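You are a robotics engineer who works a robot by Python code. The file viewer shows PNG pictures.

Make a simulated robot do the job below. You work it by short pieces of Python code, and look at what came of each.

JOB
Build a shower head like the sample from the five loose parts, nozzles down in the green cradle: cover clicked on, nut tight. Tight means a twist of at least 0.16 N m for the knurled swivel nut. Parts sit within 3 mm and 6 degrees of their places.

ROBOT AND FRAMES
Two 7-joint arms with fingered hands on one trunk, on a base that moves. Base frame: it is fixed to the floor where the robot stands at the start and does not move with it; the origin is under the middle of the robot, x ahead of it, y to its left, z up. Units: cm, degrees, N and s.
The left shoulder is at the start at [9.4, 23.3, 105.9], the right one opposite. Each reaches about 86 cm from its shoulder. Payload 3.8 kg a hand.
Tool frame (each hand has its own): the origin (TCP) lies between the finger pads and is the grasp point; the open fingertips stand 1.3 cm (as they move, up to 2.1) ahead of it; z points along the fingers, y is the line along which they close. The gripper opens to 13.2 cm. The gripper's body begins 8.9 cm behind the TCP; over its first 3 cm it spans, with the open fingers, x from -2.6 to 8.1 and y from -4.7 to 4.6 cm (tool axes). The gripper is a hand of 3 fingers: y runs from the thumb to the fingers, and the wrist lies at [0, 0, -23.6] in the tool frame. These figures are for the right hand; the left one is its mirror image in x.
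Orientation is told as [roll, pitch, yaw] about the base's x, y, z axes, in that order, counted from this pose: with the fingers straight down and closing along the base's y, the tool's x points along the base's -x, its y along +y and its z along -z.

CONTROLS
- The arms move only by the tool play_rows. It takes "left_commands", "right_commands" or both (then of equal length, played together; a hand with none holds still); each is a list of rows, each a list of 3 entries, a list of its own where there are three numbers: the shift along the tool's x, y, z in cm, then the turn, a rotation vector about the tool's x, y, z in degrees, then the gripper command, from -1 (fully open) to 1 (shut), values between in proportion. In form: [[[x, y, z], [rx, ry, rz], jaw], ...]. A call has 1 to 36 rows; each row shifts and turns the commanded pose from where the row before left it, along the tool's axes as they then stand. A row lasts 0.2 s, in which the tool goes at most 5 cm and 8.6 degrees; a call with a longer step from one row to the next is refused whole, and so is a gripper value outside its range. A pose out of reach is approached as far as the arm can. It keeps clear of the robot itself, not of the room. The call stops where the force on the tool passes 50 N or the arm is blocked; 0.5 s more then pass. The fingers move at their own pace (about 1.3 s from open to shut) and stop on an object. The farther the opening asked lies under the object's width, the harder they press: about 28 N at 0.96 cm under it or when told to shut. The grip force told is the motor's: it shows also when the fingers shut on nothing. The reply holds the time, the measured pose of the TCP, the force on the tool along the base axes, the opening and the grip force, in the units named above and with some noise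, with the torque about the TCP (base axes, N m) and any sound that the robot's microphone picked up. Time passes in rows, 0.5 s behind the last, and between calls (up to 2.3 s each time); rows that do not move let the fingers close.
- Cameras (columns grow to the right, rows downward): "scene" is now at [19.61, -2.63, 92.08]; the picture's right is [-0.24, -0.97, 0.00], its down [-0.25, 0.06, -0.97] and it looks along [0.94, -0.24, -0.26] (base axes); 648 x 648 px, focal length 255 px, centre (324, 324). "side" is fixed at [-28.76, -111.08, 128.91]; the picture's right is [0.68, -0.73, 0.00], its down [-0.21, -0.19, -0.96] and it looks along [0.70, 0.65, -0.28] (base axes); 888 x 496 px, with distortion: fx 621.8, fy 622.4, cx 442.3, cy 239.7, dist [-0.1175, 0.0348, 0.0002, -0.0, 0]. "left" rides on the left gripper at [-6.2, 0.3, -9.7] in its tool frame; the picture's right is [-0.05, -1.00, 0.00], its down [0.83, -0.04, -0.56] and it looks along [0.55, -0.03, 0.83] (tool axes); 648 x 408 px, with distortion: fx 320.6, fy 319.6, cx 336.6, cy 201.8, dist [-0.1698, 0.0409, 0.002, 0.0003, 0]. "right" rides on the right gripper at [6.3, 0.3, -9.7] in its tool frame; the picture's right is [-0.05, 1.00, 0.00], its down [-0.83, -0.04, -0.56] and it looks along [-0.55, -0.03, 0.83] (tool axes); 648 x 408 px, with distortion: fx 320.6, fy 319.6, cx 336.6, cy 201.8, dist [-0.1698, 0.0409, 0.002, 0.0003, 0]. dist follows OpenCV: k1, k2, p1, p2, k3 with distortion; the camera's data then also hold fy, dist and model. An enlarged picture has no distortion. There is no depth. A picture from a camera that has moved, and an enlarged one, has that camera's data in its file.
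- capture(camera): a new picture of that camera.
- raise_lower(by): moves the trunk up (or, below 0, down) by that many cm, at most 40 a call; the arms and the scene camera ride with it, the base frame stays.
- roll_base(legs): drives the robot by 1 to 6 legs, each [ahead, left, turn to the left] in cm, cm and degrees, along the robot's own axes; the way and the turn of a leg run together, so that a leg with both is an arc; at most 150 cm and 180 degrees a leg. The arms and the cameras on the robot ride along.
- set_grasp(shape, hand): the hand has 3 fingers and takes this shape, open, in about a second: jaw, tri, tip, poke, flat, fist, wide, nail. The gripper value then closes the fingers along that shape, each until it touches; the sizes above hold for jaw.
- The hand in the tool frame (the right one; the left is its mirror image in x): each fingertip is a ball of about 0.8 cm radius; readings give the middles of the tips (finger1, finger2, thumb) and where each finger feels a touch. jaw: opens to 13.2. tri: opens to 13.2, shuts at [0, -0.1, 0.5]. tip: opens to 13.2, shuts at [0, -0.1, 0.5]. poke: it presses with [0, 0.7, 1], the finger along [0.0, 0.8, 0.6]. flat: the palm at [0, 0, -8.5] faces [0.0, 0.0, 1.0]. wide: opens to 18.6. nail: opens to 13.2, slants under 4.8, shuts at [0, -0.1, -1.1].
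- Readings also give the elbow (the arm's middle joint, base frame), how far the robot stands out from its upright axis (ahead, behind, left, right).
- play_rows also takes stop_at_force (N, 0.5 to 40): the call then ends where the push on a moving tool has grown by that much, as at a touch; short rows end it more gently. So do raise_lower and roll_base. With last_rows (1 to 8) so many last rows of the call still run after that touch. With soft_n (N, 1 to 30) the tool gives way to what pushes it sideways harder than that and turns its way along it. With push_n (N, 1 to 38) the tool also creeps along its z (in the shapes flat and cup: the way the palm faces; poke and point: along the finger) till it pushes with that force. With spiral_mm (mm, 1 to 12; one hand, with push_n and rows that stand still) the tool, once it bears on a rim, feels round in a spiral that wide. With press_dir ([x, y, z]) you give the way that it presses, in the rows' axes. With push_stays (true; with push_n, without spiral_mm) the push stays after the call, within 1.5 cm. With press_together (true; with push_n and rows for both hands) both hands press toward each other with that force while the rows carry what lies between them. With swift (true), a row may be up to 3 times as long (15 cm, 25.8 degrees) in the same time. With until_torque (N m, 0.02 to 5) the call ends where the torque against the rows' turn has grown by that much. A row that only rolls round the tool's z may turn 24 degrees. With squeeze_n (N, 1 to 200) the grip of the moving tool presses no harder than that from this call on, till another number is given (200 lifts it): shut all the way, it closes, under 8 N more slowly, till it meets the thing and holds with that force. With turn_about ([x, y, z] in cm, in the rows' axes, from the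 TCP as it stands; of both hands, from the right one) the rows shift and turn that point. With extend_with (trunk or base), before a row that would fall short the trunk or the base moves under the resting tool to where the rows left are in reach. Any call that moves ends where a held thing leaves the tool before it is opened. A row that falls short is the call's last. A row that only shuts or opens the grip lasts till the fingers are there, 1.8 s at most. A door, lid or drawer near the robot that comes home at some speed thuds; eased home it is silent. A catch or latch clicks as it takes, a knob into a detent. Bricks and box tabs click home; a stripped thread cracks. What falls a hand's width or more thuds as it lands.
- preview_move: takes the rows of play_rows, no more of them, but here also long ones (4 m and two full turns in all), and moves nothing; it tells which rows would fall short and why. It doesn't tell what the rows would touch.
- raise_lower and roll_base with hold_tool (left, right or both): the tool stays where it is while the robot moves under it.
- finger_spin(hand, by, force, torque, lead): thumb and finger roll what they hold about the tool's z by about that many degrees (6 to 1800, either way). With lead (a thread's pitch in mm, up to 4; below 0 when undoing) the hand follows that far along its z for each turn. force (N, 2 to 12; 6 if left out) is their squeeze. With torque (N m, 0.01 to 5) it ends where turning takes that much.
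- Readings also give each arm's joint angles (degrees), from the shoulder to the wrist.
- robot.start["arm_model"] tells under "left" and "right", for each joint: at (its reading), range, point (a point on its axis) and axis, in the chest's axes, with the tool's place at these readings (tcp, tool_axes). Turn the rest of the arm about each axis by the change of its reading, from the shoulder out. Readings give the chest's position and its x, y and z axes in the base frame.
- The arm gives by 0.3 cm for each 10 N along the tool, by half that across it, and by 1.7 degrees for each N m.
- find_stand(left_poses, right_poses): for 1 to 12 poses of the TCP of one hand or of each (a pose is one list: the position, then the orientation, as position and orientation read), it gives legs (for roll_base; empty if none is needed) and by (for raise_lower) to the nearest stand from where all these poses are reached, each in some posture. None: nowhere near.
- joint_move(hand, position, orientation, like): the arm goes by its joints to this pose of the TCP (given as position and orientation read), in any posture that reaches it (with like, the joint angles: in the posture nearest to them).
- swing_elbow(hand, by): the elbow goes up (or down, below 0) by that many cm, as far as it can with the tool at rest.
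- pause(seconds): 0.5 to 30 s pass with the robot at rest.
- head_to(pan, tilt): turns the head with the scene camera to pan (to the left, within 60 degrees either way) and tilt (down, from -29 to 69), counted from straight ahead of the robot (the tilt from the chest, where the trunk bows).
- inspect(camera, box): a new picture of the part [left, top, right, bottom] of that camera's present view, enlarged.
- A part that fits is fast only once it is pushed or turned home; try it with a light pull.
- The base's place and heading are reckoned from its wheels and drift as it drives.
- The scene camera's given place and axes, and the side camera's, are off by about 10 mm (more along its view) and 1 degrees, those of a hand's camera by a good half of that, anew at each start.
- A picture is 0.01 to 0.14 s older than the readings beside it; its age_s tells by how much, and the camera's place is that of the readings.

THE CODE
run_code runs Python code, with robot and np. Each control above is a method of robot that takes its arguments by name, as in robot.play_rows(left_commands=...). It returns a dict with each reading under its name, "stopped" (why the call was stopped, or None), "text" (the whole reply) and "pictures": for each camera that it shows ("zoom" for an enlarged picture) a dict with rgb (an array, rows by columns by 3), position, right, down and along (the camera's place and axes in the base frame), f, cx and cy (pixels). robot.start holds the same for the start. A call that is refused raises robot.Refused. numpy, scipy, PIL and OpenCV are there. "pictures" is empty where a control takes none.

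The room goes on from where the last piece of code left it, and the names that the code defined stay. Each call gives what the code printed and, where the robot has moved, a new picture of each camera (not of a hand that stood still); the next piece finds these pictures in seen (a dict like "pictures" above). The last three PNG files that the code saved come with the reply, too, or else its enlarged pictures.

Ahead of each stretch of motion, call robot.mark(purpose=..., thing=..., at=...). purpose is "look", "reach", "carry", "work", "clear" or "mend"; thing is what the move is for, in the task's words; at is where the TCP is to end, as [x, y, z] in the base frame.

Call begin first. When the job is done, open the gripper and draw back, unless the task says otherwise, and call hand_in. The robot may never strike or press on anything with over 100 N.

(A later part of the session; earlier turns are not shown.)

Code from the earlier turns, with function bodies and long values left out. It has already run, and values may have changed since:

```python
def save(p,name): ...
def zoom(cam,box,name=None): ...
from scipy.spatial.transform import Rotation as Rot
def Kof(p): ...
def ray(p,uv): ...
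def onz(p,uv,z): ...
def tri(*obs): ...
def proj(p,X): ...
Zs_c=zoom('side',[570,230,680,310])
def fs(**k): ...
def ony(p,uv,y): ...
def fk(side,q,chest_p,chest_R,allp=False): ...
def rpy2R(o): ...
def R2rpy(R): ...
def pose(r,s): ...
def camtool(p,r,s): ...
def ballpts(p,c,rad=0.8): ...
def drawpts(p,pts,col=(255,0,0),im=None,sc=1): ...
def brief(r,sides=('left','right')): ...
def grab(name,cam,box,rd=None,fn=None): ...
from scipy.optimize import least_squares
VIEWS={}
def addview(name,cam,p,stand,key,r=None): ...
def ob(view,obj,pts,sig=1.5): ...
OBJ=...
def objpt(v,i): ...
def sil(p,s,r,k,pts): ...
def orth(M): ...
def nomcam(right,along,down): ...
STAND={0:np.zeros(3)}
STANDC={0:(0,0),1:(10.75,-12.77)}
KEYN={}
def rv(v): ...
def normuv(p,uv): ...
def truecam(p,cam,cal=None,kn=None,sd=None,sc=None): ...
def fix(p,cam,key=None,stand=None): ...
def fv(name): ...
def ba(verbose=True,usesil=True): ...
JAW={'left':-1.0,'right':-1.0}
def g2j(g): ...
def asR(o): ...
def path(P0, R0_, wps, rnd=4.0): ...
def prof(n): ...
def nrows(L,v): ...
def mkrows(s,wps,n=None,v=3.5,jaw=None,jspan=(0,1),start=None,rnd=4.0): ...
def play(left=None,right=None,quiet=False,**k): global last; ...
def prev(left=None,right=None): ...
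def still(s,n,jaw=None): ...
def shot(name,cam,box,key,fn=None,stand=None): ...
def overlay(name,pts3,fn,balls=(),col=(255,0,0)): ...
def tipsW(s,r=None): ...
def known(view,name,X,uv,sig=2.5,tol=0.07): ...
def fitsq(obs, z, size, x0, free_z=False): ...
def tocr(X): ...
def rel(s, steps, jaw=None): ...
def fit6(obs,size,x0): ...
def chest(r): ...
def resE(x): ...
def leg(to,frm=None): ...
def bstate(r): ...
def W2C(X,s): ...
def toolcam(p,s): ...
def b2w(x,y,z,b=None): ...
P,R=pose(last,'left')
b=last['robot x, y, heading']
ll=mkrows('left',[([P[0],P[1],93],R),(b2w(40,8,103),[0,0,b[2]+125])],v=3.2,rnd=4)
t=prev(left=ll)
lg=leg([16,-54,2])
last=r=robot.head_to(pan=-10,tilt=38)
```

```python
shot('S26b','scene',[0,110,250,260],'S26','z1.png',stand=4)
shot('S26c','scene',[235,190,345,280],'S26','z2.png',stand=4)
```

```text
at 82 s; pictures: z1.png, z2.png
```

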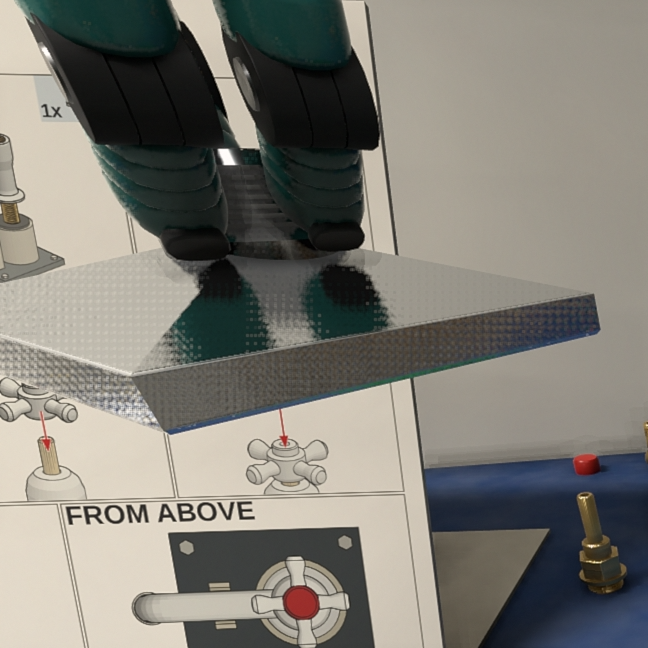

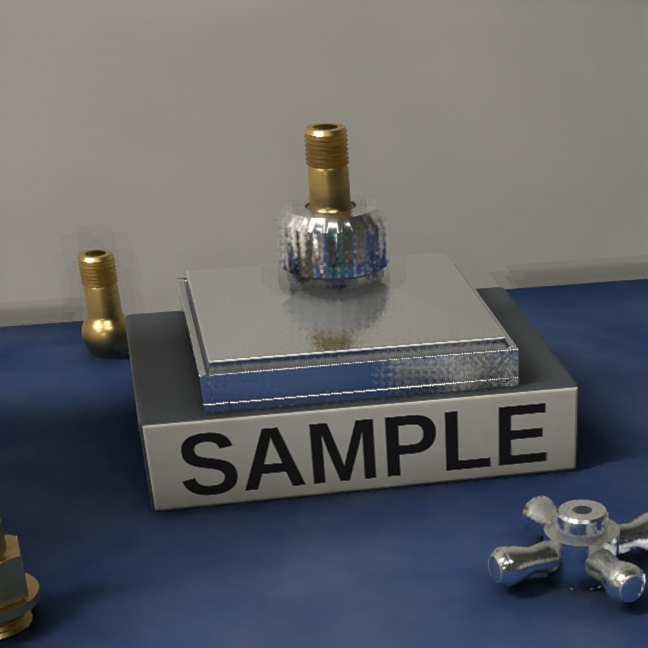

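```python
ob('S26a','bolts',[(111,492),(63,193),(393,146),(566,395)]); ob('S26a','seat',[(154,417),(104,193),(375,153),(503,346)],2)
ob('R26a','bolts',[(504,56),None,None,(147,106)]); ob('R26a','seat',[(467,105),(387,355),None,(189,143)],2)
ob('S26c','stemtop',[(96,254)]); ob('S26c','samptop',[(326,127)])
ba(False); print(STAND[4],OBJ['seat'],OBJ['stemtop'],OBJ['samptop'],KEYN['S26'],KEYN['R26'])
def cur(name,s):
    v=VIEWS[name]
    if v['cam']=='side':
        q=fv(name); q=dict(q); q['position']=W2C(q['position'],s); Rz=rv([0,0,-STAND[s][2]])
        for k in ('right','down','along'): q[k]=Rz@q[k]
        return q
    return fix(v['p'],v['cam'],v['key'])
CM={'A':[-4.645,4.645,0],'B':[4.645,4.645,0],'C':[4.645,-4.645,0],'D':[-4.645,-4.645,0],'N':[0,0,2.59]}
for k in 'ABCD': CM[k+'b']=CM[k][:2]+[-0.9]
def fitmodel(obs,M,x0):
    def res(x):
        Rm=Rot.from_euler('xyz',x[3:6],degrees=True).as_matrix();R=[]
        for q,us,w in obs:
            for k,u in us.items(): R.extend((proj(q,Rm@np.array(M[k])+x[:3])[0]-np.array(u))*w)
        return R
    s=least_squares(res,np.array(x0,float)); return s.x,np.round(s.fun,1)
P,R=pose(last,'left')
def handcam(name,s,P,R):
    q=toolcam(VIEWS[name]['p'],s); q['position']=P+R@q['position']
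    for k in ('right','down','along'): q[k]=R@q[k]
    return q
oL={'A':(501,42),'D':(136,128),'C':(247,386),'N':(342,297)}; oS={'D':(131,374),'Db':(169,434),'C':(595,293),'Cb':(600,330)}
x,e=fitmodel([(handcam('L26a','left',P,R),oL,1)],CM,[P[0],P[1],P[2]-2.3,0,0,-37]); print(x,e)
x2,e=fitmodel([(handcam('L26a','left',P,R),oL,1),(cur('S26b',4),oS,0.3)],CM,x); print(x2,e)
Rc=Rot.from_euler('xyz',x2[3:],degrees=True).as_matrix()
Tc=(R.T@(x2[:3]-P),R.T@Rc); print(Tc)
Sc=W2C(OBJ['seat'][:3],4); Sy=OBJ['seat'][3]-STAND[4][2]; print(Sc,Sy)
```

```text
[-0.46  0.15  0.06] [ 57.97 -58.95  83.91   5.98  10.  ] [ 97.49 -47.13  85.77] [ 88.51 -55.84  91.84] [-0.01 -0.01 -0.02 -0.01  0.02  0.  ] [ 0.    0.01  0.01  0.01  0.   -0.01]
[ 56.36 -44.8  100.62   1.86  -1.18 -37.41] [-1.2  0.2  0.1 -1.9  1.1  0.3  0.4  1.4]
[ 56.38 -44.83 100.55   2.3   -1.04 -37.26] [-2.6  1.2  1.3 -1.   2.1 -1.1 -0.5  1.3 -0.9 -0.1 -1.1  0.1 -1.7 -1.5 -1.  -0.4]
(array([ 0.09, -0.04,  2.32]), array([[ 0.96, -0.27, -0.01],
       [-0.27, -0.96,  0.05],
       [-0.03, -0.04, -1.  ]]))
[ 58.42 -59.14  83.91] 5.9181802330161615
at 82 s; pictures: none, as the robot has not moved
```

```python
def toolfor(X,Robj,T): 
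    Rt=Robj@T[1].T; return np.array(X,float)-Rt@T[0],Rt
Rtg=rv([0,0,Sy-90])
P1,R1_=toolfor([Sc[0],Sc[1],92],Rtg,Tc); P2,_=toolfor([Sc[0],Sc[1],85.5],Rtg,Tc)
print(P2,R2rpy(R1_))
robot.mark(purpose="carry", thing="the cover", at=(P2-[0,0,1.3]).round(1).tolist())
ll=mkrows('left',[(P1,R1_),(P2,R1_)],v=3.0,rnd=4)
t=prev(left=ll)
if t.startswith('every'):
    r=play(left=ll)
    shot('L27a','left',[160,0,490,290],'L27','z1.png',stand=4)
    shot('S27a','scene',[255,275,440,425],'S27','z2.png',stand=4)
    shot('D27a','side',[505,285,615,360],'side','z3.png')
```

```text
[ 58.5  -59.09  87.82] [ 2.79 -0.79 80.33]
every row is in reach
left fingertips at the last pose, as now bent (base frame): [[57.1, -57.7, 87.4], [56.6, -60.0, 87.3], [60.4, -59.4, 87.3]]
t=85.3 stopped=None
 left: P=[58.44, -59.03, 87.66] O=[2.6, -0.9, 80.3] F=[0.2, -0.3, -0.8] T=[-0.01, 0.01, 0.03] gap=1.82 grip=14.6 q=[98.5, 20.9, -85.6, 82.8, -87.2, 79.3, 69.7] tips=[[-1.23, 1.64, 0.52], [1.18, 1.63, 0.5], [0.04, -1.9, 0.47]]
 left_touch: [[-0.77, 1.19, 0.7], [0.85, 1.29, 0.7], [0.09, -1.39, 0.57]] | right_touch: [[0.82, 1.69, 0.39], [-0.92, 1.65, 0.5], [0.08, -1.54, 0.46]] | left joints allow a turn about the tool's z of: [240.0, -100.0]
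at 85 s; pictures: scene, left, side, z1.png, z2.png, z3.png
```

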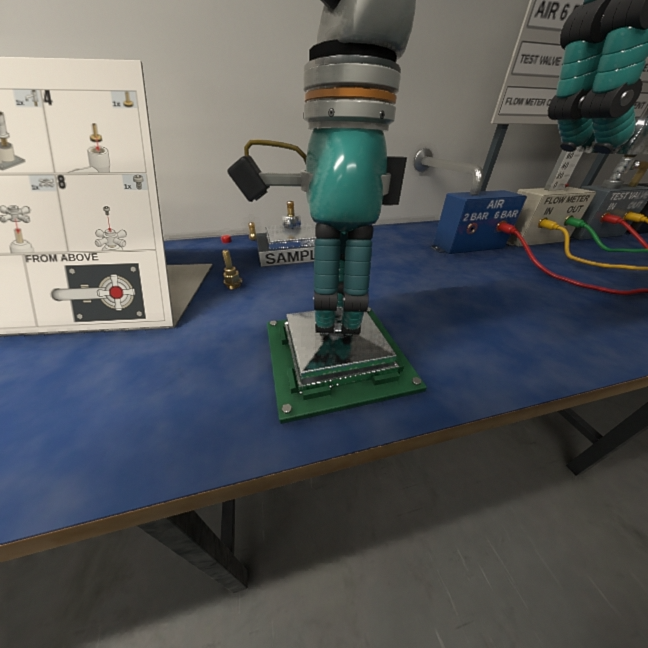

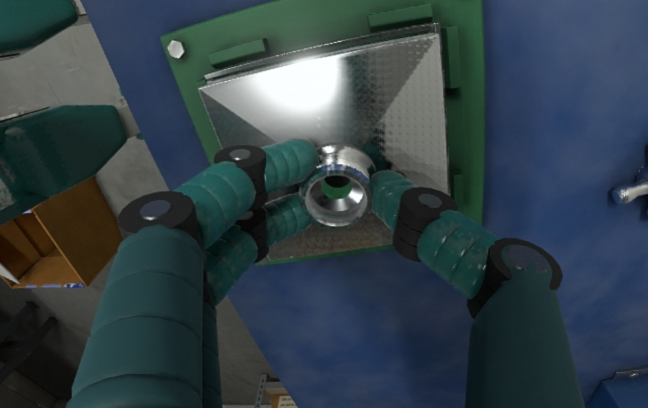

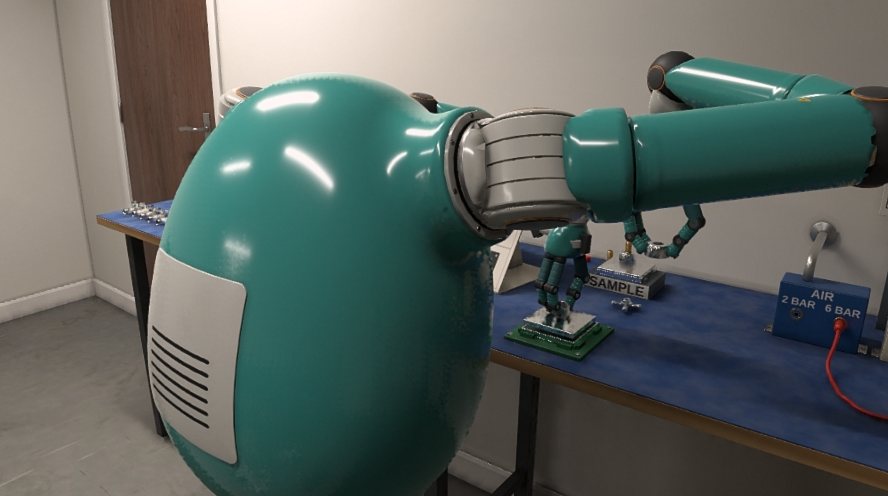

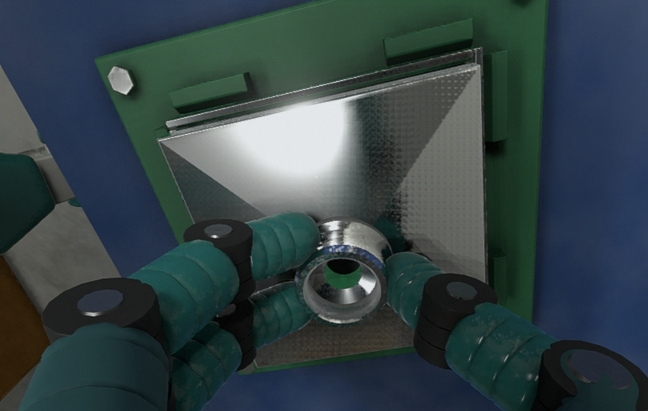

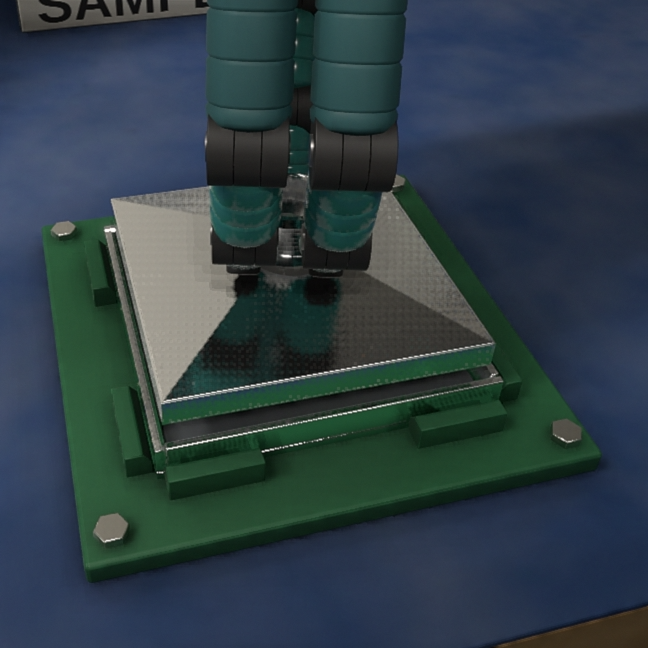

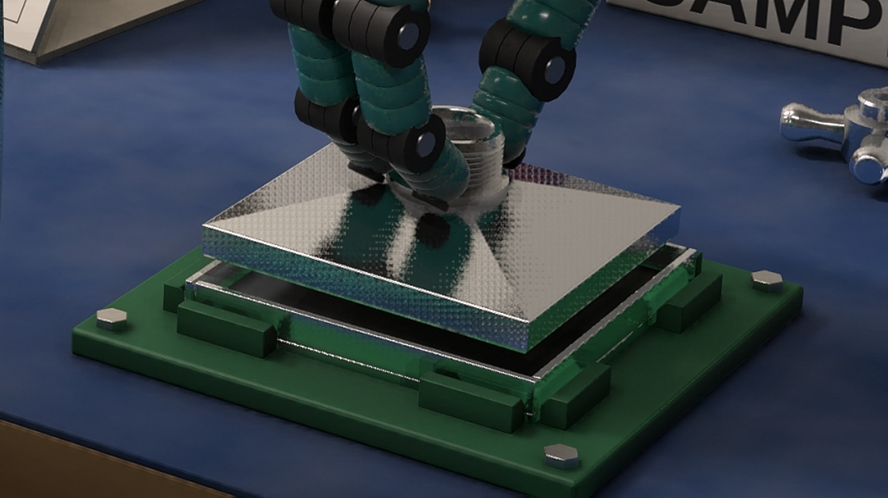

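```python
ob('S27a','bolts',[(111,527),(63,228),None,(566,430)]); ob('S27a','seat',[(154,452),(104,228),None,(503,381)],2)
ob('D27a','seat',[(185,282),None,(701,250),(537,383)]); ob('L27a','seat',[(164,122),(483,48),None,None]); ob('L27a','bolts',[(121,80),None,None,None])
ba(False); print(STAND[4],OBJ['seat'],KEYN['S27'],KEYN['L27'])
ob3=[(fv('D27a'),{'A':(202,224),'D':(528,322),'C':(681,206)},1),(fv('S27a'),{'A':(162,403),'B':(111,199),'D':(494,344)},1),(fv('L27a'),{'A':(159,140),'B':(480,65),'N':(341,286)},1)]
x,e=fitmodel(ob3,CM,[58,-59,85.4,0,0,6]); print(x,e); S=OBJ['seat']; print('offset',x[:3]-S[:3],x[5]-S[3])
```

```text
[-0.44  0.12  0.11] [ 57.95 -58.95  83.94   5.99  10.  ] [-0.02 -0.01 -0.02  0.01  0.02 -0.02] [ 0.04 -0.   -0.1  -0.   -0.02  0.04]
[ 57.84 -58.89  85.37   0.66   0.64   5.88] [ 0.2  2.3  0.1  0.9  0.2  0.6 -2.1 -1.3  0.1 -0.5 -0.2 -1.9 -0.5 -1.5 -2.  -0.6  0.6  3.2]
offset [-0.1   0.06  1.43] -0.11785743320676367
at 85 s; pictures: none, as the robot has not moved
```

```python
steps=[([0.05,-0.03,-0.12],[-0.3,-0.3,0.05])]*2+[([0,0,-0.12],0)]*10
r=play(left=rel('left',steps),stop_at_force=4)
shot('L28a','left',[160,0,490,290],'L28','z1.png',stand=4)
shot('S28a','scene',[255,275,440,425],'S28','z2.png',stand=4)
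shot('D28a','side',[505,285,615,360],'side','z3.png')
```

```text
t=88.2 stopped=stopped in row 12 (left hand): the force on the tool changed by as much as was asked; the commanded pose now lies on the row's line, as far along as the tool got
 left: P=[58.63, -59.17, 86.77] O=[2.0, -0.4, 80.3] F=[0.0, -0.1, 1.6] T=[0.0, -0.01, 0.0] gap=1.85 grip=14.7 q=[97.4, 20.9, -86.0, 83.0, -88.5, 77.7, 69.8] tips=[[-1.23, 1.64, 0.52], [1.18, 1.63, 0.5], [0.04, -1.9, 0.47]]
 left_touch: [[-0.9, 1.16, 0.76], [0.71, 1.32, 0.68], [0.02, -1.29, 0.52]] | right_touch: [[0.85, 1.7, 0.42], [-0.87, 1.71, 0.5], [0.08, -1.57, 0.44]] | left joints allow a turn about the tool's z of: [240.0, -100.0] | stopped in row 12 (left hand): the force on the tool changed by as much as was asked; the commanded pose now lies on the row's line, as far along as the tool got
at 88 s; pictures: scene, left, side, z1.png, z2.png, z3.png
```

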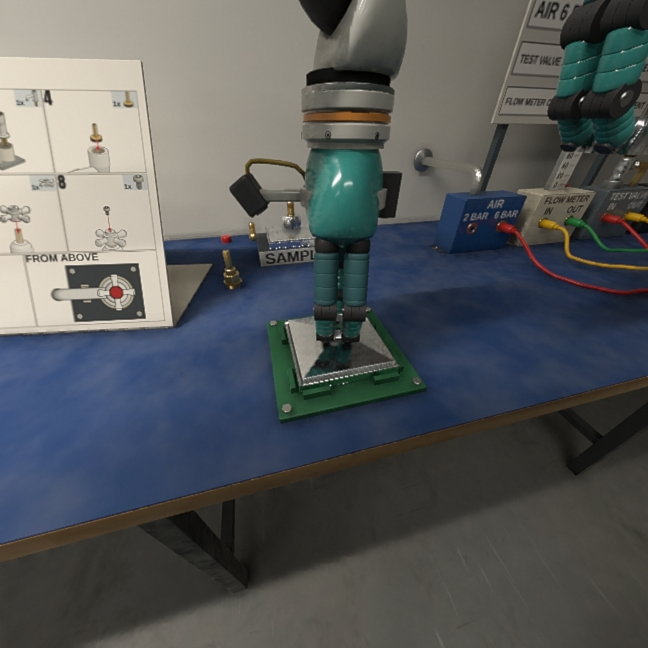

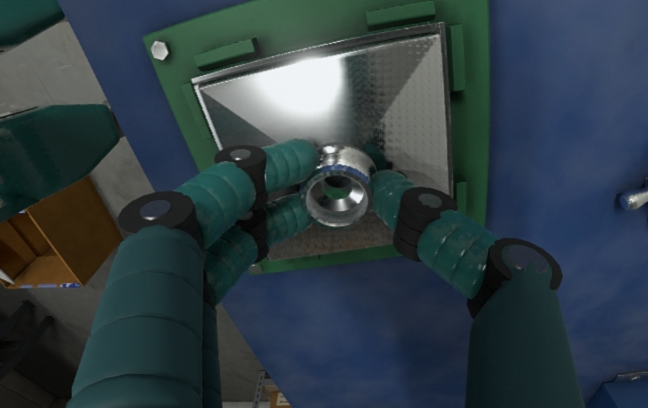

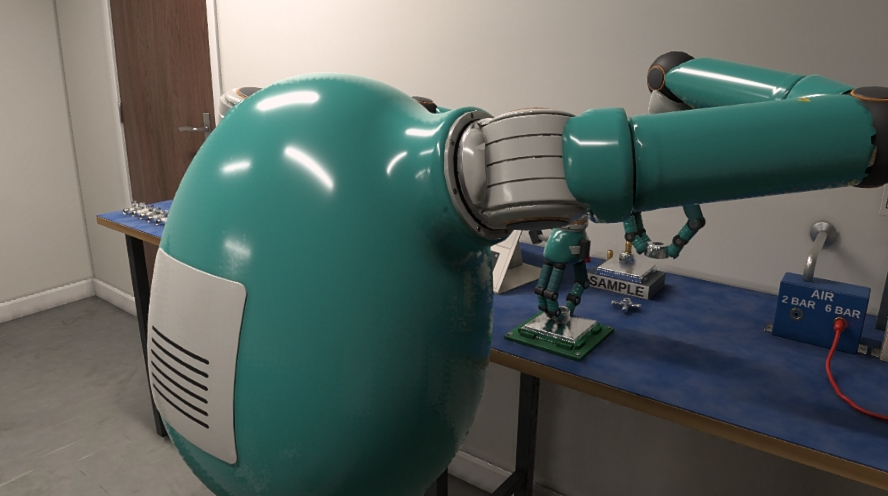

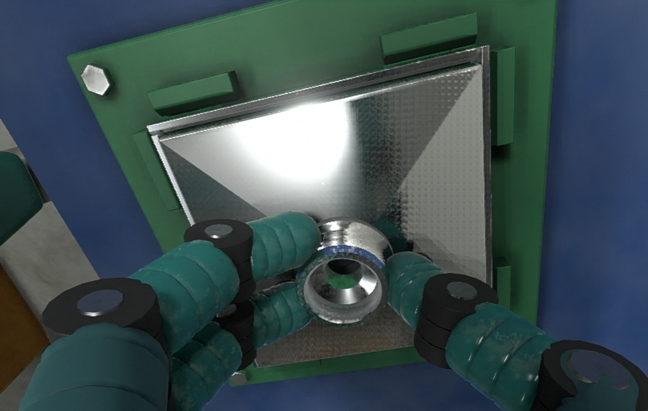

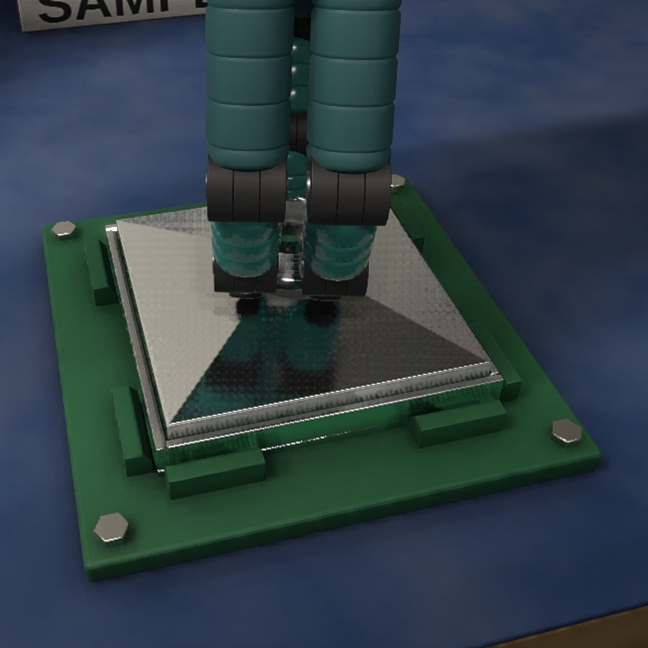

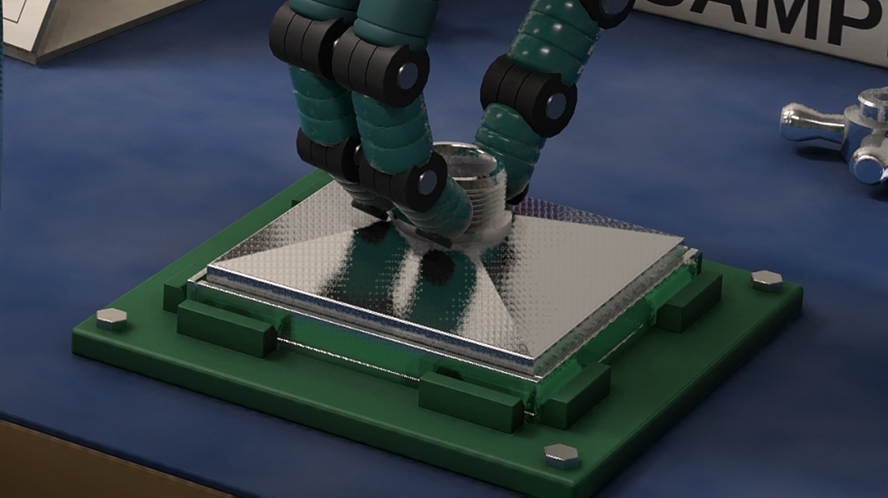

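```python
P,R=pose(last,'left')
robot.mark(purpose="work", thing="the cover (click it on)", at=(P-[0,0,0.3]).round(1).tolist())
r=play(left=still('left',8),push_n=24,press_dir=(R.T@[0,0,-1]).round(3).tolist())
shot('S29a','scene',[255,275,440,425],'S29','z2.png',stand=4)
shot('D29a','side',[505,285,615,360],'side','z3.png')
```

```text
t=89.9 stopped=None
 left: P=[58.57, -59.17, 86.52] O=[2.1, -0.3, 80.4] F=[-1.6, 3.5, 21.4] T=[0.11, 0.17, 0.0] gap=2.0 grip=15.3 q=[97.1, 20.6, -86.0, 82.2, -88.5, 77.6, 69.3] tips=[[-1.14, 1.76, 0.36], [1.18, 1.63, 0.5], [0.01, -1.79, 0.4]]
 left_mean force: [-1.32, 3.24, 19.72] | left_touch: [[-0.67, 1.51, 1.12], [0.83, 1.31, 0.83], [0.08, -1.34, 0.61]] | right_mean force: [-0.17, 0.11, -0.52] | right_touch: [[0.78, 1.59, 0.38], [-0.87, 1.53, 0.44], [0.06, -1.67, 0.35]] | left joints allow a turn about the tool's z of: [240.0, -100.0] | heard: snap
at 90 s; pictures: scene, side, z2.png, z3.png
```

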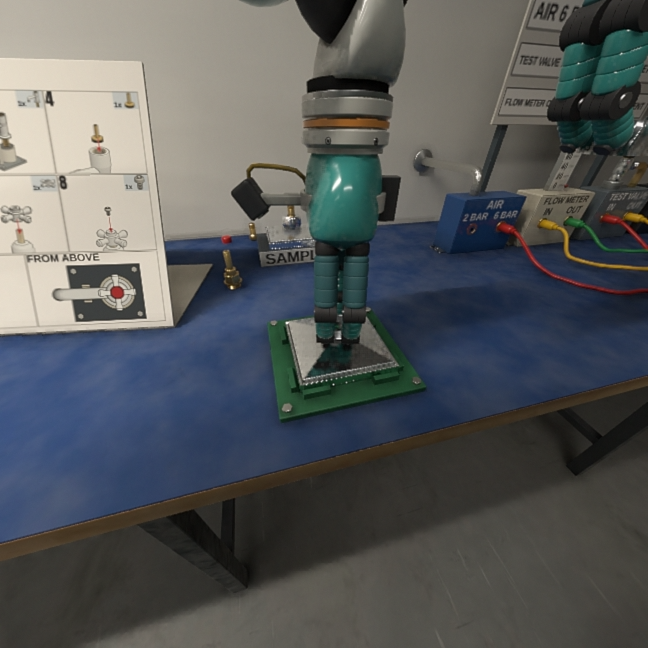

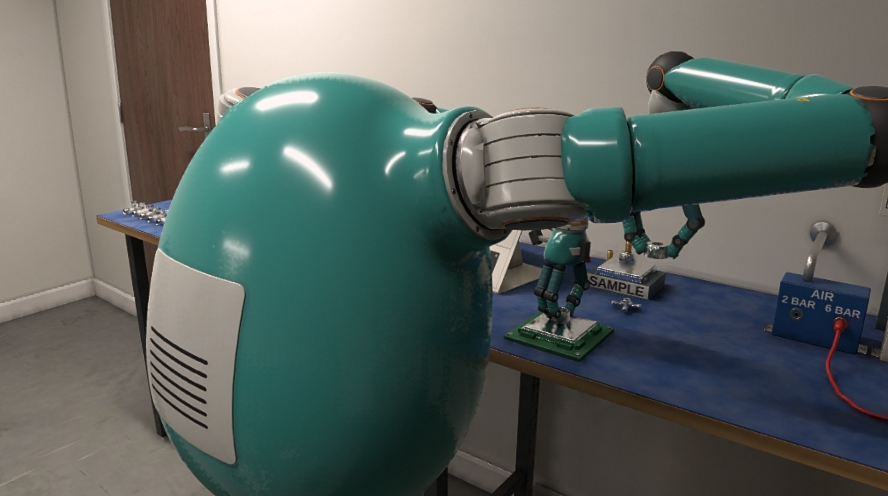

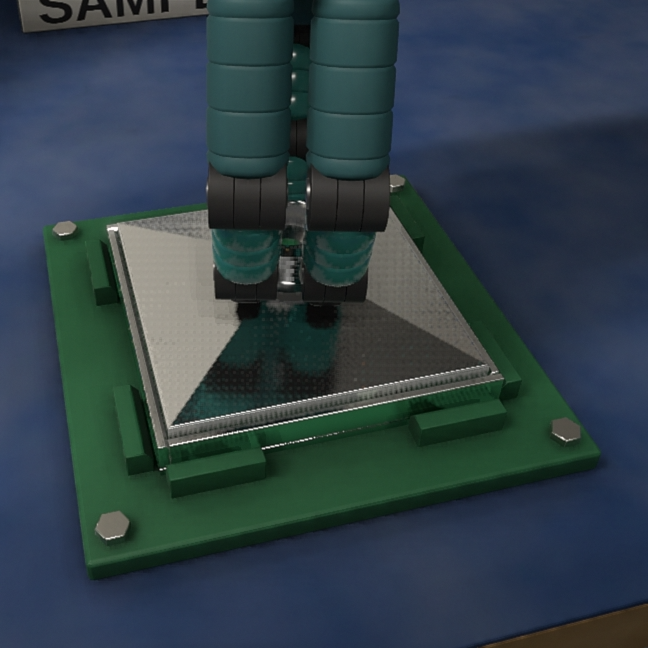

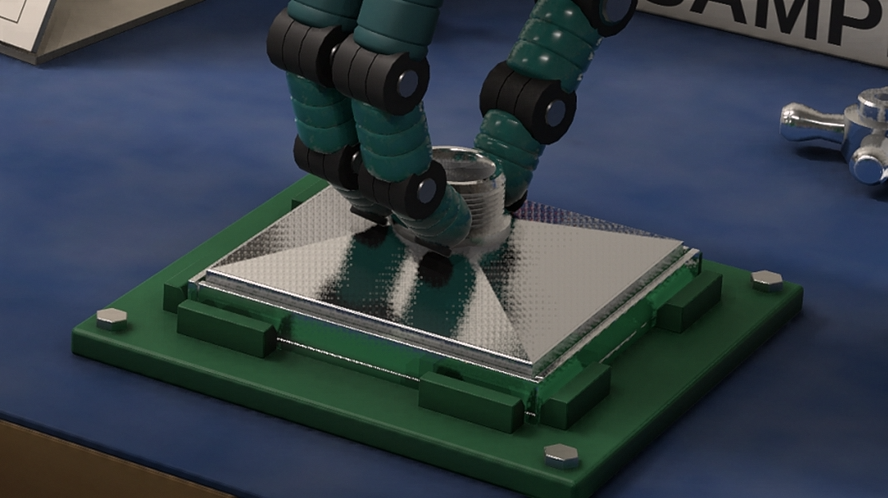

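```python
def proud(q,cov,frm,z0,c0):
    def res(x):
        R=[]
        for i,u in cov.items(): R.extend(proj(q,objpt([x[0],x[1],z0+x[3],x[2],9.29],i))[0]-u)
        for i,u in frm.items(): R.extend(proj(q,objpt([x[0],x[1],z0,x[2],x[4]],i))[0]-u)
        return R
    s=least_squares(res,[*c0,5,0.3,10]); return s.x,np.round(s.fun,1)
print('mine',proud(fv('D29a'),{0:(208,270),3:(531,362),2:(683,241)},{0:(186,282),3:(537,383),2:(701,250)},83.94,(58,-59)))
print('sample',proud(fix(Zs_c,'side'),{0:(268,229),3:(538,287),2:(634,216)},{0:(254,238),3:(544,298),2:(643,222)},86.3,(88.5,-55.8)))
r=play(left=rel('left',[([0,0,0.12],0)]*3)+still('left',2))
shot('S30a','scene',[255,275,440,425],'S30','z2.png',stand=4)
shot('D30a','side',[505,285,615,360],'side','z3.png')
```

```text
mine (array([ 57.98, -58.97,   6.04,   0.31,  10.02]), array([-2.1, -1. ,  0.6,  1.1,  0.3, -0.2,  0.4, -1.1,  0.9,  0.5, -0.1,  0.2]))
sample (array([ 88.12, -55.99,   5.93,   0.26,   9.9 ]), array([-0. ,  1.6, -0.5,  0.5, -0.7, -2.2,  1.3,  0.3, -1.4,  1.5,  1.4, -1.7]))
t=91.0 stopped=None
 left: P=[58.58, -59.18, 86.55] O=[2.0, -0.1, 80.3] F=[-0.7, 2.3, 13.3] T=[0.05, 0.14, 0.02] gap=2.0 grip=14.8 q=[97.2, 20.6, -86.0, 82.4, -88.5, 77.7, 69.4] tips=[[-1.14, 1.76, 0.36], [1.18, 1.63, 0.5], [0.01, -1.79, 0.4]]
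 left_mean force: [-0.81, 1.84, 13.93] | left_touch: [[-0.82, 1.39, 1.04], [0.72, 1.3, 0.73], [-0.02, -1.21, 0.53]] | right_mean force: [0.27, -0.68, -0.59] | right_touch: [[0.8, 1.74, 0.44], [-0.85, 1.67, 0.47], [-0.03, -1.61, 0.45]] | left joints allow a turn about the tool's z of: [240.0, -100.0]
at 91 s; pictures: scene, side, z2.png, z3.png
```

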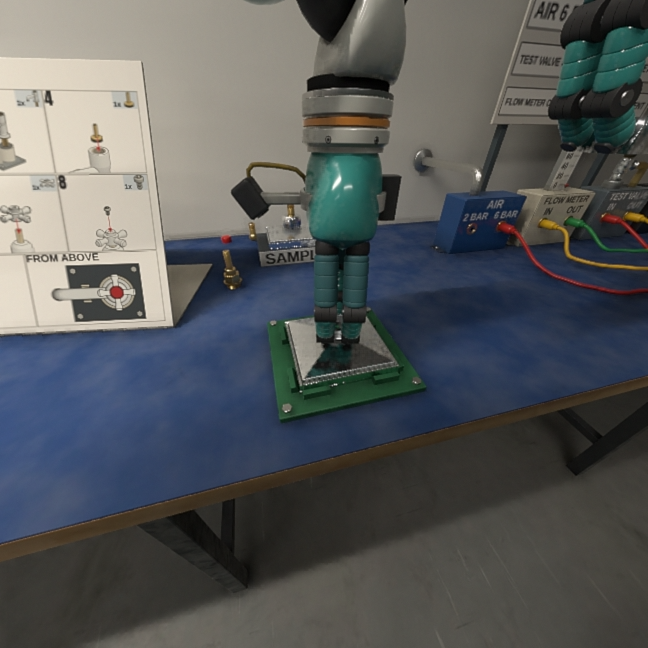

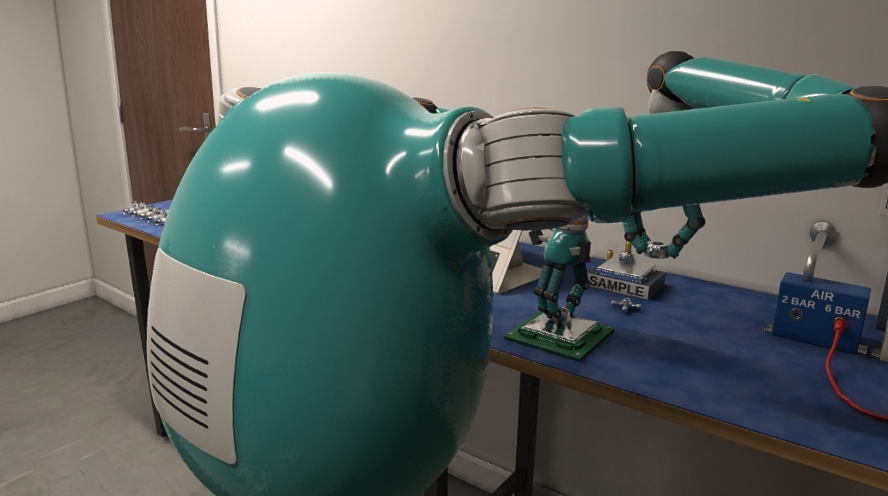

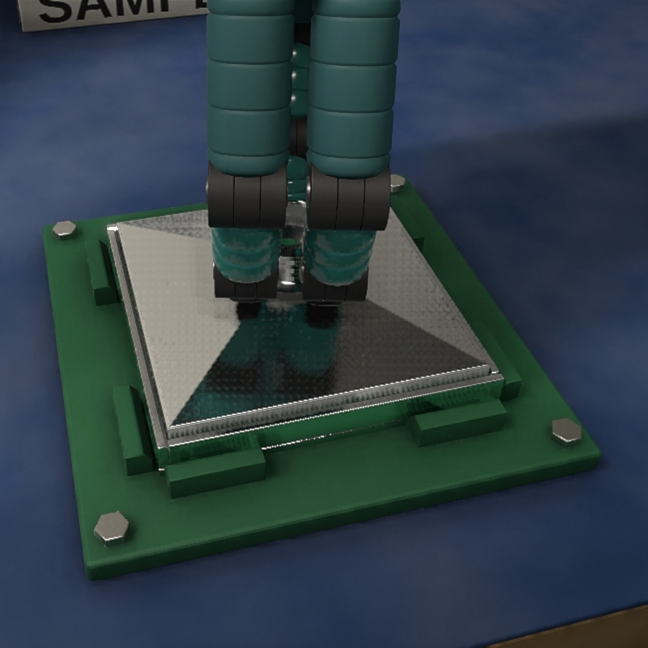

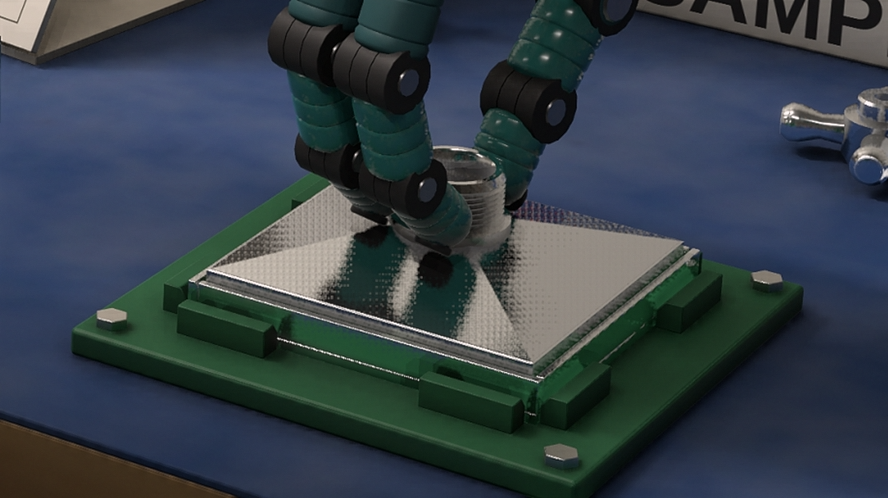

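```python
r=play(left=rel('left',[([0,0,0.25],0)]*2+[([0,0,0.12],0)]*3))
shot('S31a','scene',[255,275,440,425],'S31','z2.png',stand=4)
shot('D31a','side',[505,285,615,360],'side','z3.png')
```

```text
t=92.2 stopped=None
 left: P=[58.6, -59.16, 86.84] O=[2.1, -0.2, 80.2] F=[0.5, 0.1, -0.8] T=[-0.02, 0.01, 0.01] gap=1.92 grip=15.0 q=[97.4, 20.9, -86.0, 82.9, -88.5, 77.7, 69.7] tips=[[-1.14, 1.59, 0.47], [1.18, 1.63, 0.5], [0.01, -1.79, 0.4]]
 left_touch: [[-0.87, 1.3, 0.71], [0.89, 1.26, 0.61], [0.0, -1.08, 0.42]] | right_touch: [[0.8, 1.68, 0.43], [-0.95, 1.7, 0.49], [-0.02, -1.59, 0.33]] | left joints allow a turn about the tool's z of: [240.0, -100.0]
at 92 s; pictures: scene, side, z2.png, z3.png
```

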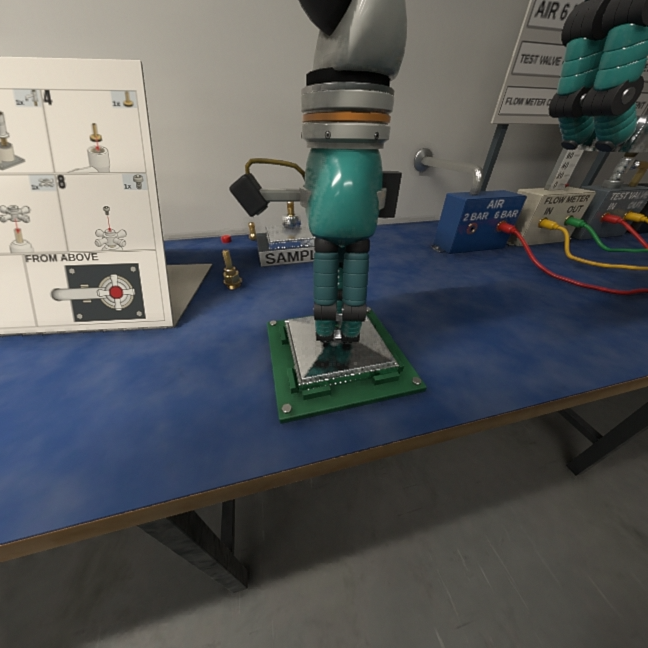

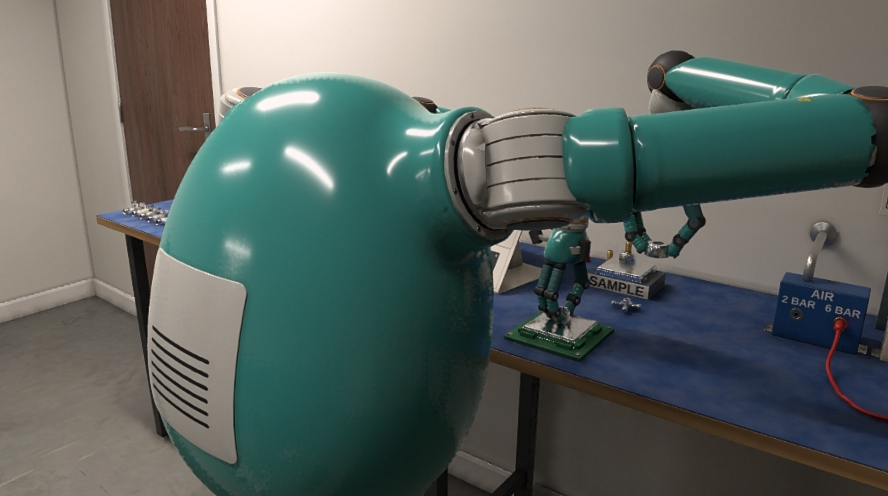

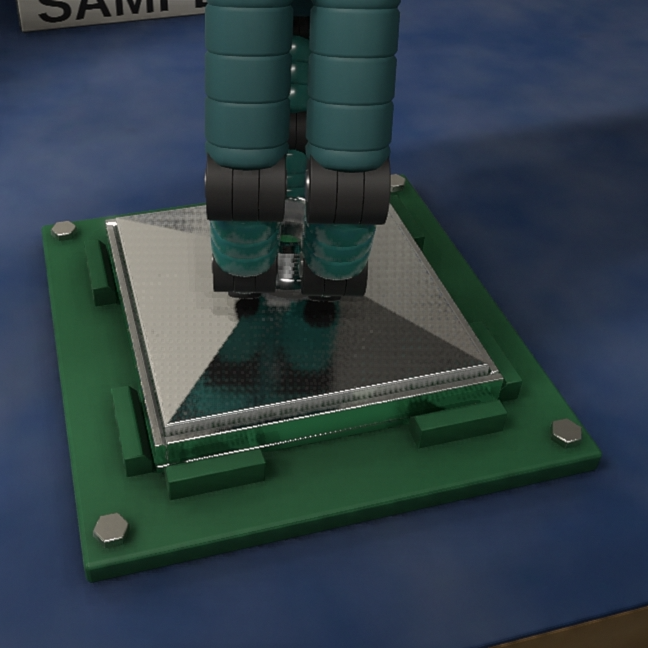

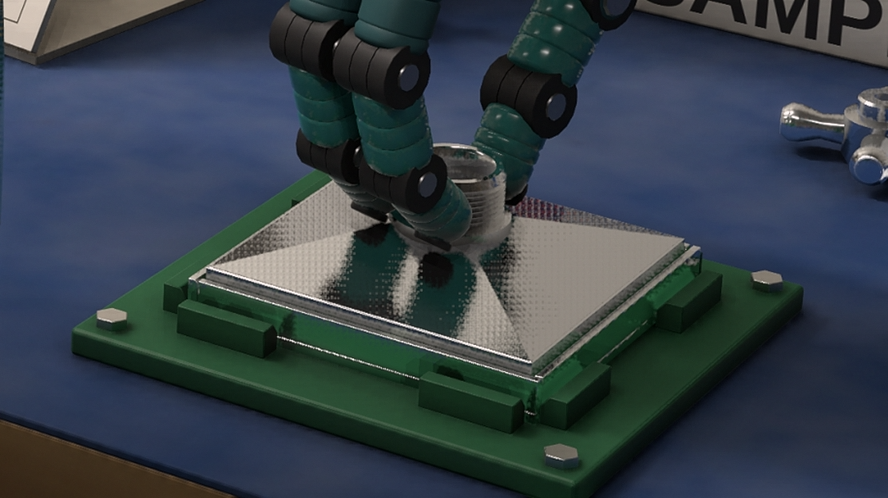

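```python
Rq=fix(VIEWS['R26a']['p'],'right',key='R26',stand=4); Rfull=fix(robot.capture(camera='right')['pictures']['right'],'right',stand=4)
print('back edge',[onz(Rfull,u,82.1) for u in [(280,366),(360,366),(440,364)]])
S_=fv('S26'); print('back edge S',[onz(S_,u,82.1) for u in [(175,239),(240,234),(380,226)]])
print('flange',tri((S_,(423,160)),(fv('SD'),(823,233))))
print('card corner',tri((S_,(141,60)),(fv('SD'),(549,158))))
print('sample block',[onz(fv('S26c'),u,z) for u,z in [((155,510),82.1),((576,468),82.1),((126,314),85.1),((505,288),85.1),((143,425),85.1),((578,388),85.1)]])
q=fv('S26c'); X=OBJ['stemtop']; sc=q['f']/np.dot(X-q['position'],q['along']); print('px/cm',sc,'shank',(115-80)/sc,'ball',(127-82)/sc)
for z in (82.1,82.5,83,83.5,84,85): print(z,proj(q,[X[0],X[1],z]))
Sn=fix(seen['scene'],'scene'); P,R=pose(last,'left')
def toolpt(u):
    o,d=ray(Sn,u); n=R[:,1]; X=o+d*((P-o)@n)/(d@n); return R.T@(X-P)
for u in [(302,108),(393,108),(402,174),(400,215),(230,190),(245,160),(405,20),(322,20)]: print(u,toolpt(u))
shot('S31b','scene',[238,212,278,252],'S31','z1.png',stand=4)
```

```text
back edge [array([106.07, -88.64,  82.1 ]), array([105.99, -73.94,  82.1 ]), array([106.42, -59.06,  82.1 ])]
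back edge S [array([100.32, -29.07,  82.1 ]), array([101.95, -43.5 ,  82.1 ]), array([103.7 , -79.36,  82.1 ])]
flange (array([106.45, -89.04,  96.53]), [0.02, 0.02])
card corner (array([ 80.3 , -40.21, 108.51]), [0.04, 0.04])
sample block [array([ 82.68, -49.46,  82.1 ]), array([ 84.09, -63.23,  82.1 ]), array([ 92.55, -48.42,  85.1 ]), array([ 93.71, -62.16,  85.1 ]), array([ 82.14, -49.56,  85.1 ]), array([ 83.4 , -63.09,  85.1 ])]
px/cm 26.55850009059184 shank 1.3178455063581886 ball 1.6943727938890996
82.1 [[111.67 351.94]]
82.5 [[110.   341.75]]
83 [[107.89 328.88]]
83.5 [[105.77 315.89]]
84 [[103.62 302.75]]
85 [[ 99.25 276.06]]
(302, 108) [ -2.93  -0.   -16.87]
(393, 108) [  3.03  -0.   -16.92]
(402, 174) [  4.31  -0.   -13.2 ]
(400, 215) [  4.68  -0.   -10.36]
(230, 190) [ -8.7   -0.   -11.99]
(245, 160) [ -7.2   -0.   -13.95]
(405, 20) [  3.07  -0.   -20.74]
(322, 20) [ -1.63  -0.   -20.72]
at 92 s; pictures: z1.png
```

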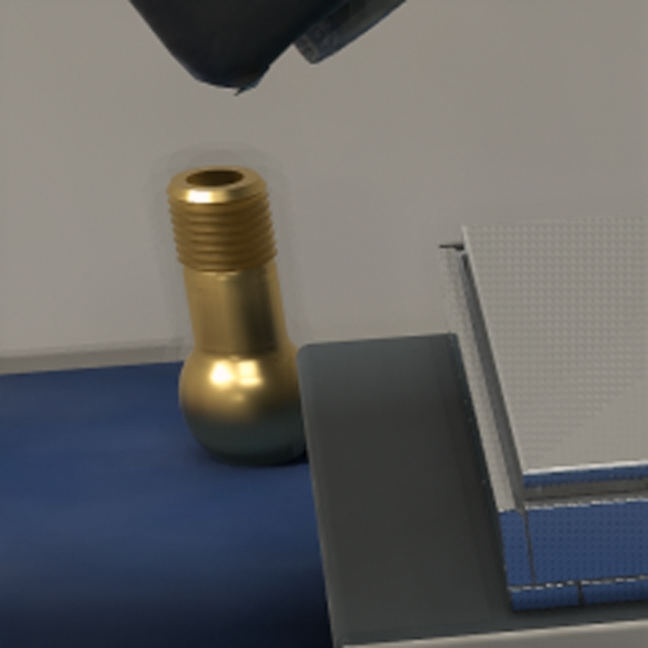

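```python
P,R=pose(last,'left'); b=last['robot x, y, heading']
robot.mark(purpose="clear", thing="the cover", at=b2w(44,14,100).round(1).tolist())
rows=rel('left',[([0,0,-0.12],0),([0,0,-0.06],0)])+still('left',1,g2j(4.0)); JAW['left']=g2j(4.0)
rows+=mkrows('left',[([P[0],P[1],92],R),(b2w(44,14,100),[0,0,145])],v=3.8,rnd=3.5,start=(P-[0,0,0.18],R))
t=prev(left=rows)
if t.startswith('every'):
    r=play(left=rows)
    robot.mark(purpose="reach", thing="the ball stem", at=[97.9,-47.3,85.6])
    last=r=robot.set_grasp(shape='tip',hand='left'); JAW['left']=-1; brief(r,['left'])
    shot('S32a','scene',[255,275,440,425],'S32','z2.png',stand=4)
    shot('D32a','side',[505,285,615,360],'side','z3.png')
```

```text
every row is in reach
left fingertips at the last pose, as now bent (base frame): [[58.0, -39.3, 99.4], [59.9, -40.8, 99.4], [60.9, -37.2, 99.6]]
t=97.0 stopped=None
 left: P=[59.91, -38.66, 99.94] O=[-0.4, 0.2, 145.1] F=[0.0, -0.1, 0.5] T=[-0.01, 0.0, -0.03] gap=3.91 grip=0.0 q=[102.0, 59.2, -80.4, 106.7, -79.1, 84.6, 121.7] tips=[[-1.22, 2.82, 0.55], [1.24, 2.82, 0.48], [0.05, -2.92, 0.34]]
 right_touch: [[0.81, 1.73, 0.38], [-0.87, 1.72, 0.54], [-0.05, -1.63, 0.43]] | left joints allow a turn about the tool's z of: [290.0, -50.0]
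t=97.9 stopped=None
 left: P=[59.89, -38.65, 99.93] O=[-0.4, 0.2, 145.1] F=[0.6, 0.3, 0.1] T=[0.0, 0.0, 0.01] gap=13.1 grip=0.1 q=[102.0, 59.2, -80.4, 106.7, -79.1, 84.6, 121.6] tips=[[-1.27, 7.29, 0.65], [1.27, 7.17, 0.64], [-0.03, -7.25, 0.45]]
 right_touch: [[0.87, 1.66, 0.45], [-0.97, 1.72, 0.47], [-0.05, -1.49, 0.39]]
at 98 s; pictures: scene, left, side, z2.png, z3.png
```

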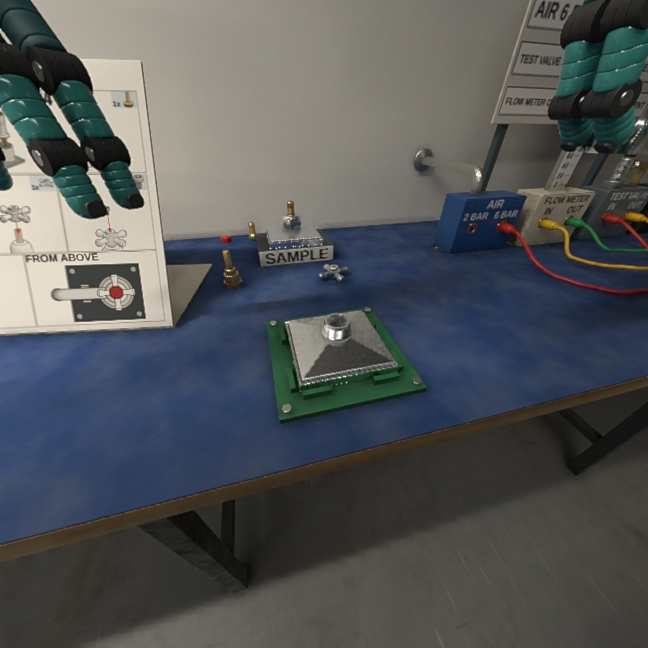

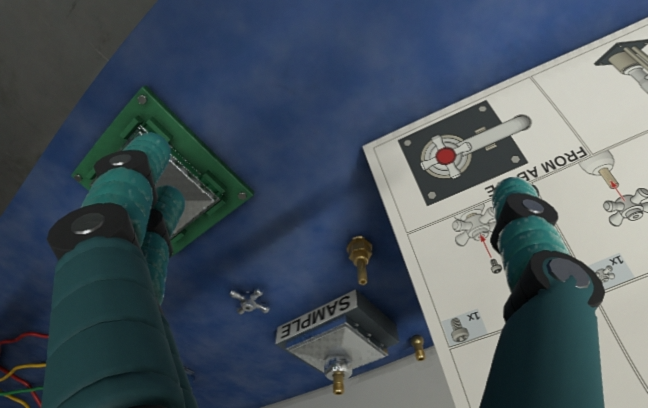

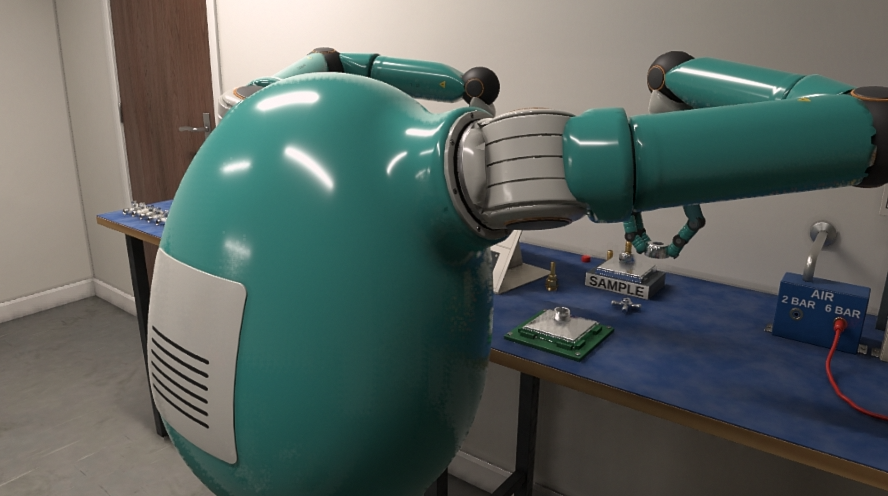

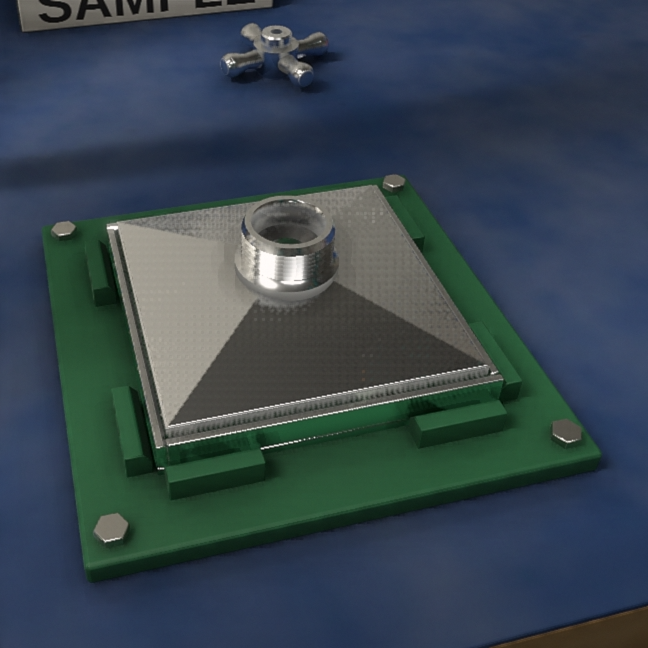

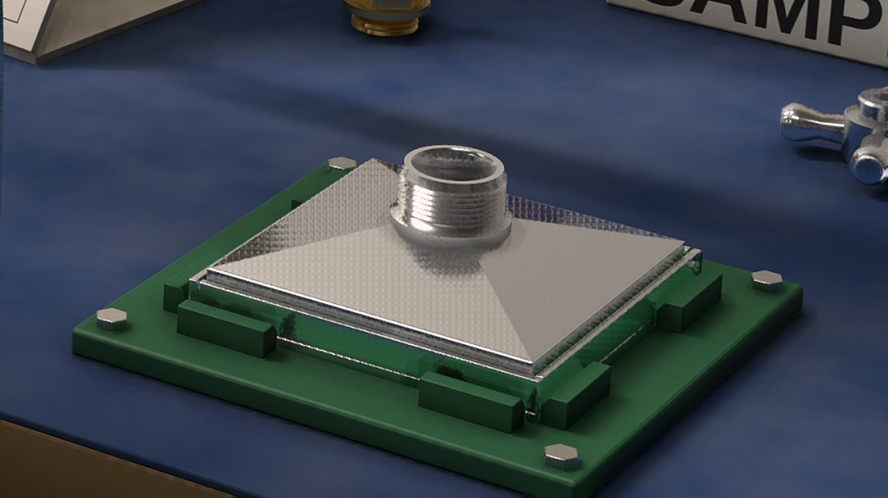

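```python
shot('L32a','left',[300,290,450,400],'L32',stand=4,fn='z1.png')
lg=leg([30.7,-88.2,-25]); print(lg)
last=r=robot.roll_base(legs=[lg]); brief(r); bstate(r); print(r['left_elbow']); STANDC[5]=tuple(r['robot x, y, heading'][:2])
```

```text
[20.83, -30.71, -27.1]
t=101.3 stopped=None
 left: P=[76.14, -93.8, 99.88] O=[-0.4, 0.1, 118.2] F=[-0.3, 0.6, 0.6] T=[-0.01, -0.01, -0.03] gap=13.23 grip=0.0 q=[102.0, 59.2, -80.4, 106.7, -79.1, 84.6, 121.6] tips=[[-1.17, 7.37, 0.49], [1.2, 7.34, 0.53], [-0.02, -7.52, 0.36]]
 right: P=[54.76, -125.52, 102.99] O=[-0.3, -0.2, -25.1] F=[-0.4, 0.7, 0.5] T=[-0.02, -0.02, -0.01] gap=2.9 grip=9.7 q=[83.2, 76.8, -54.9, 121.6, 101.3, -96.9, -24.7] tips=[[1.15, 2.28, 0.35], [-1.24, 2.19, 0.48], [-0.03, -2.22, 0.47]]
 right_touch: [[0.9, 1.68, 0.43], [-0.89, 1.65, 0.49], [0.05, -1.61, 0.47]]
base [30.22, -88.21, -24.6] chest [29.56, -87.5, 117.48] head [-10.0, 38.0]
[74.7, -64.26, 126.2]
at 101 s; pictures: scene, right, left, side, z1.png
```

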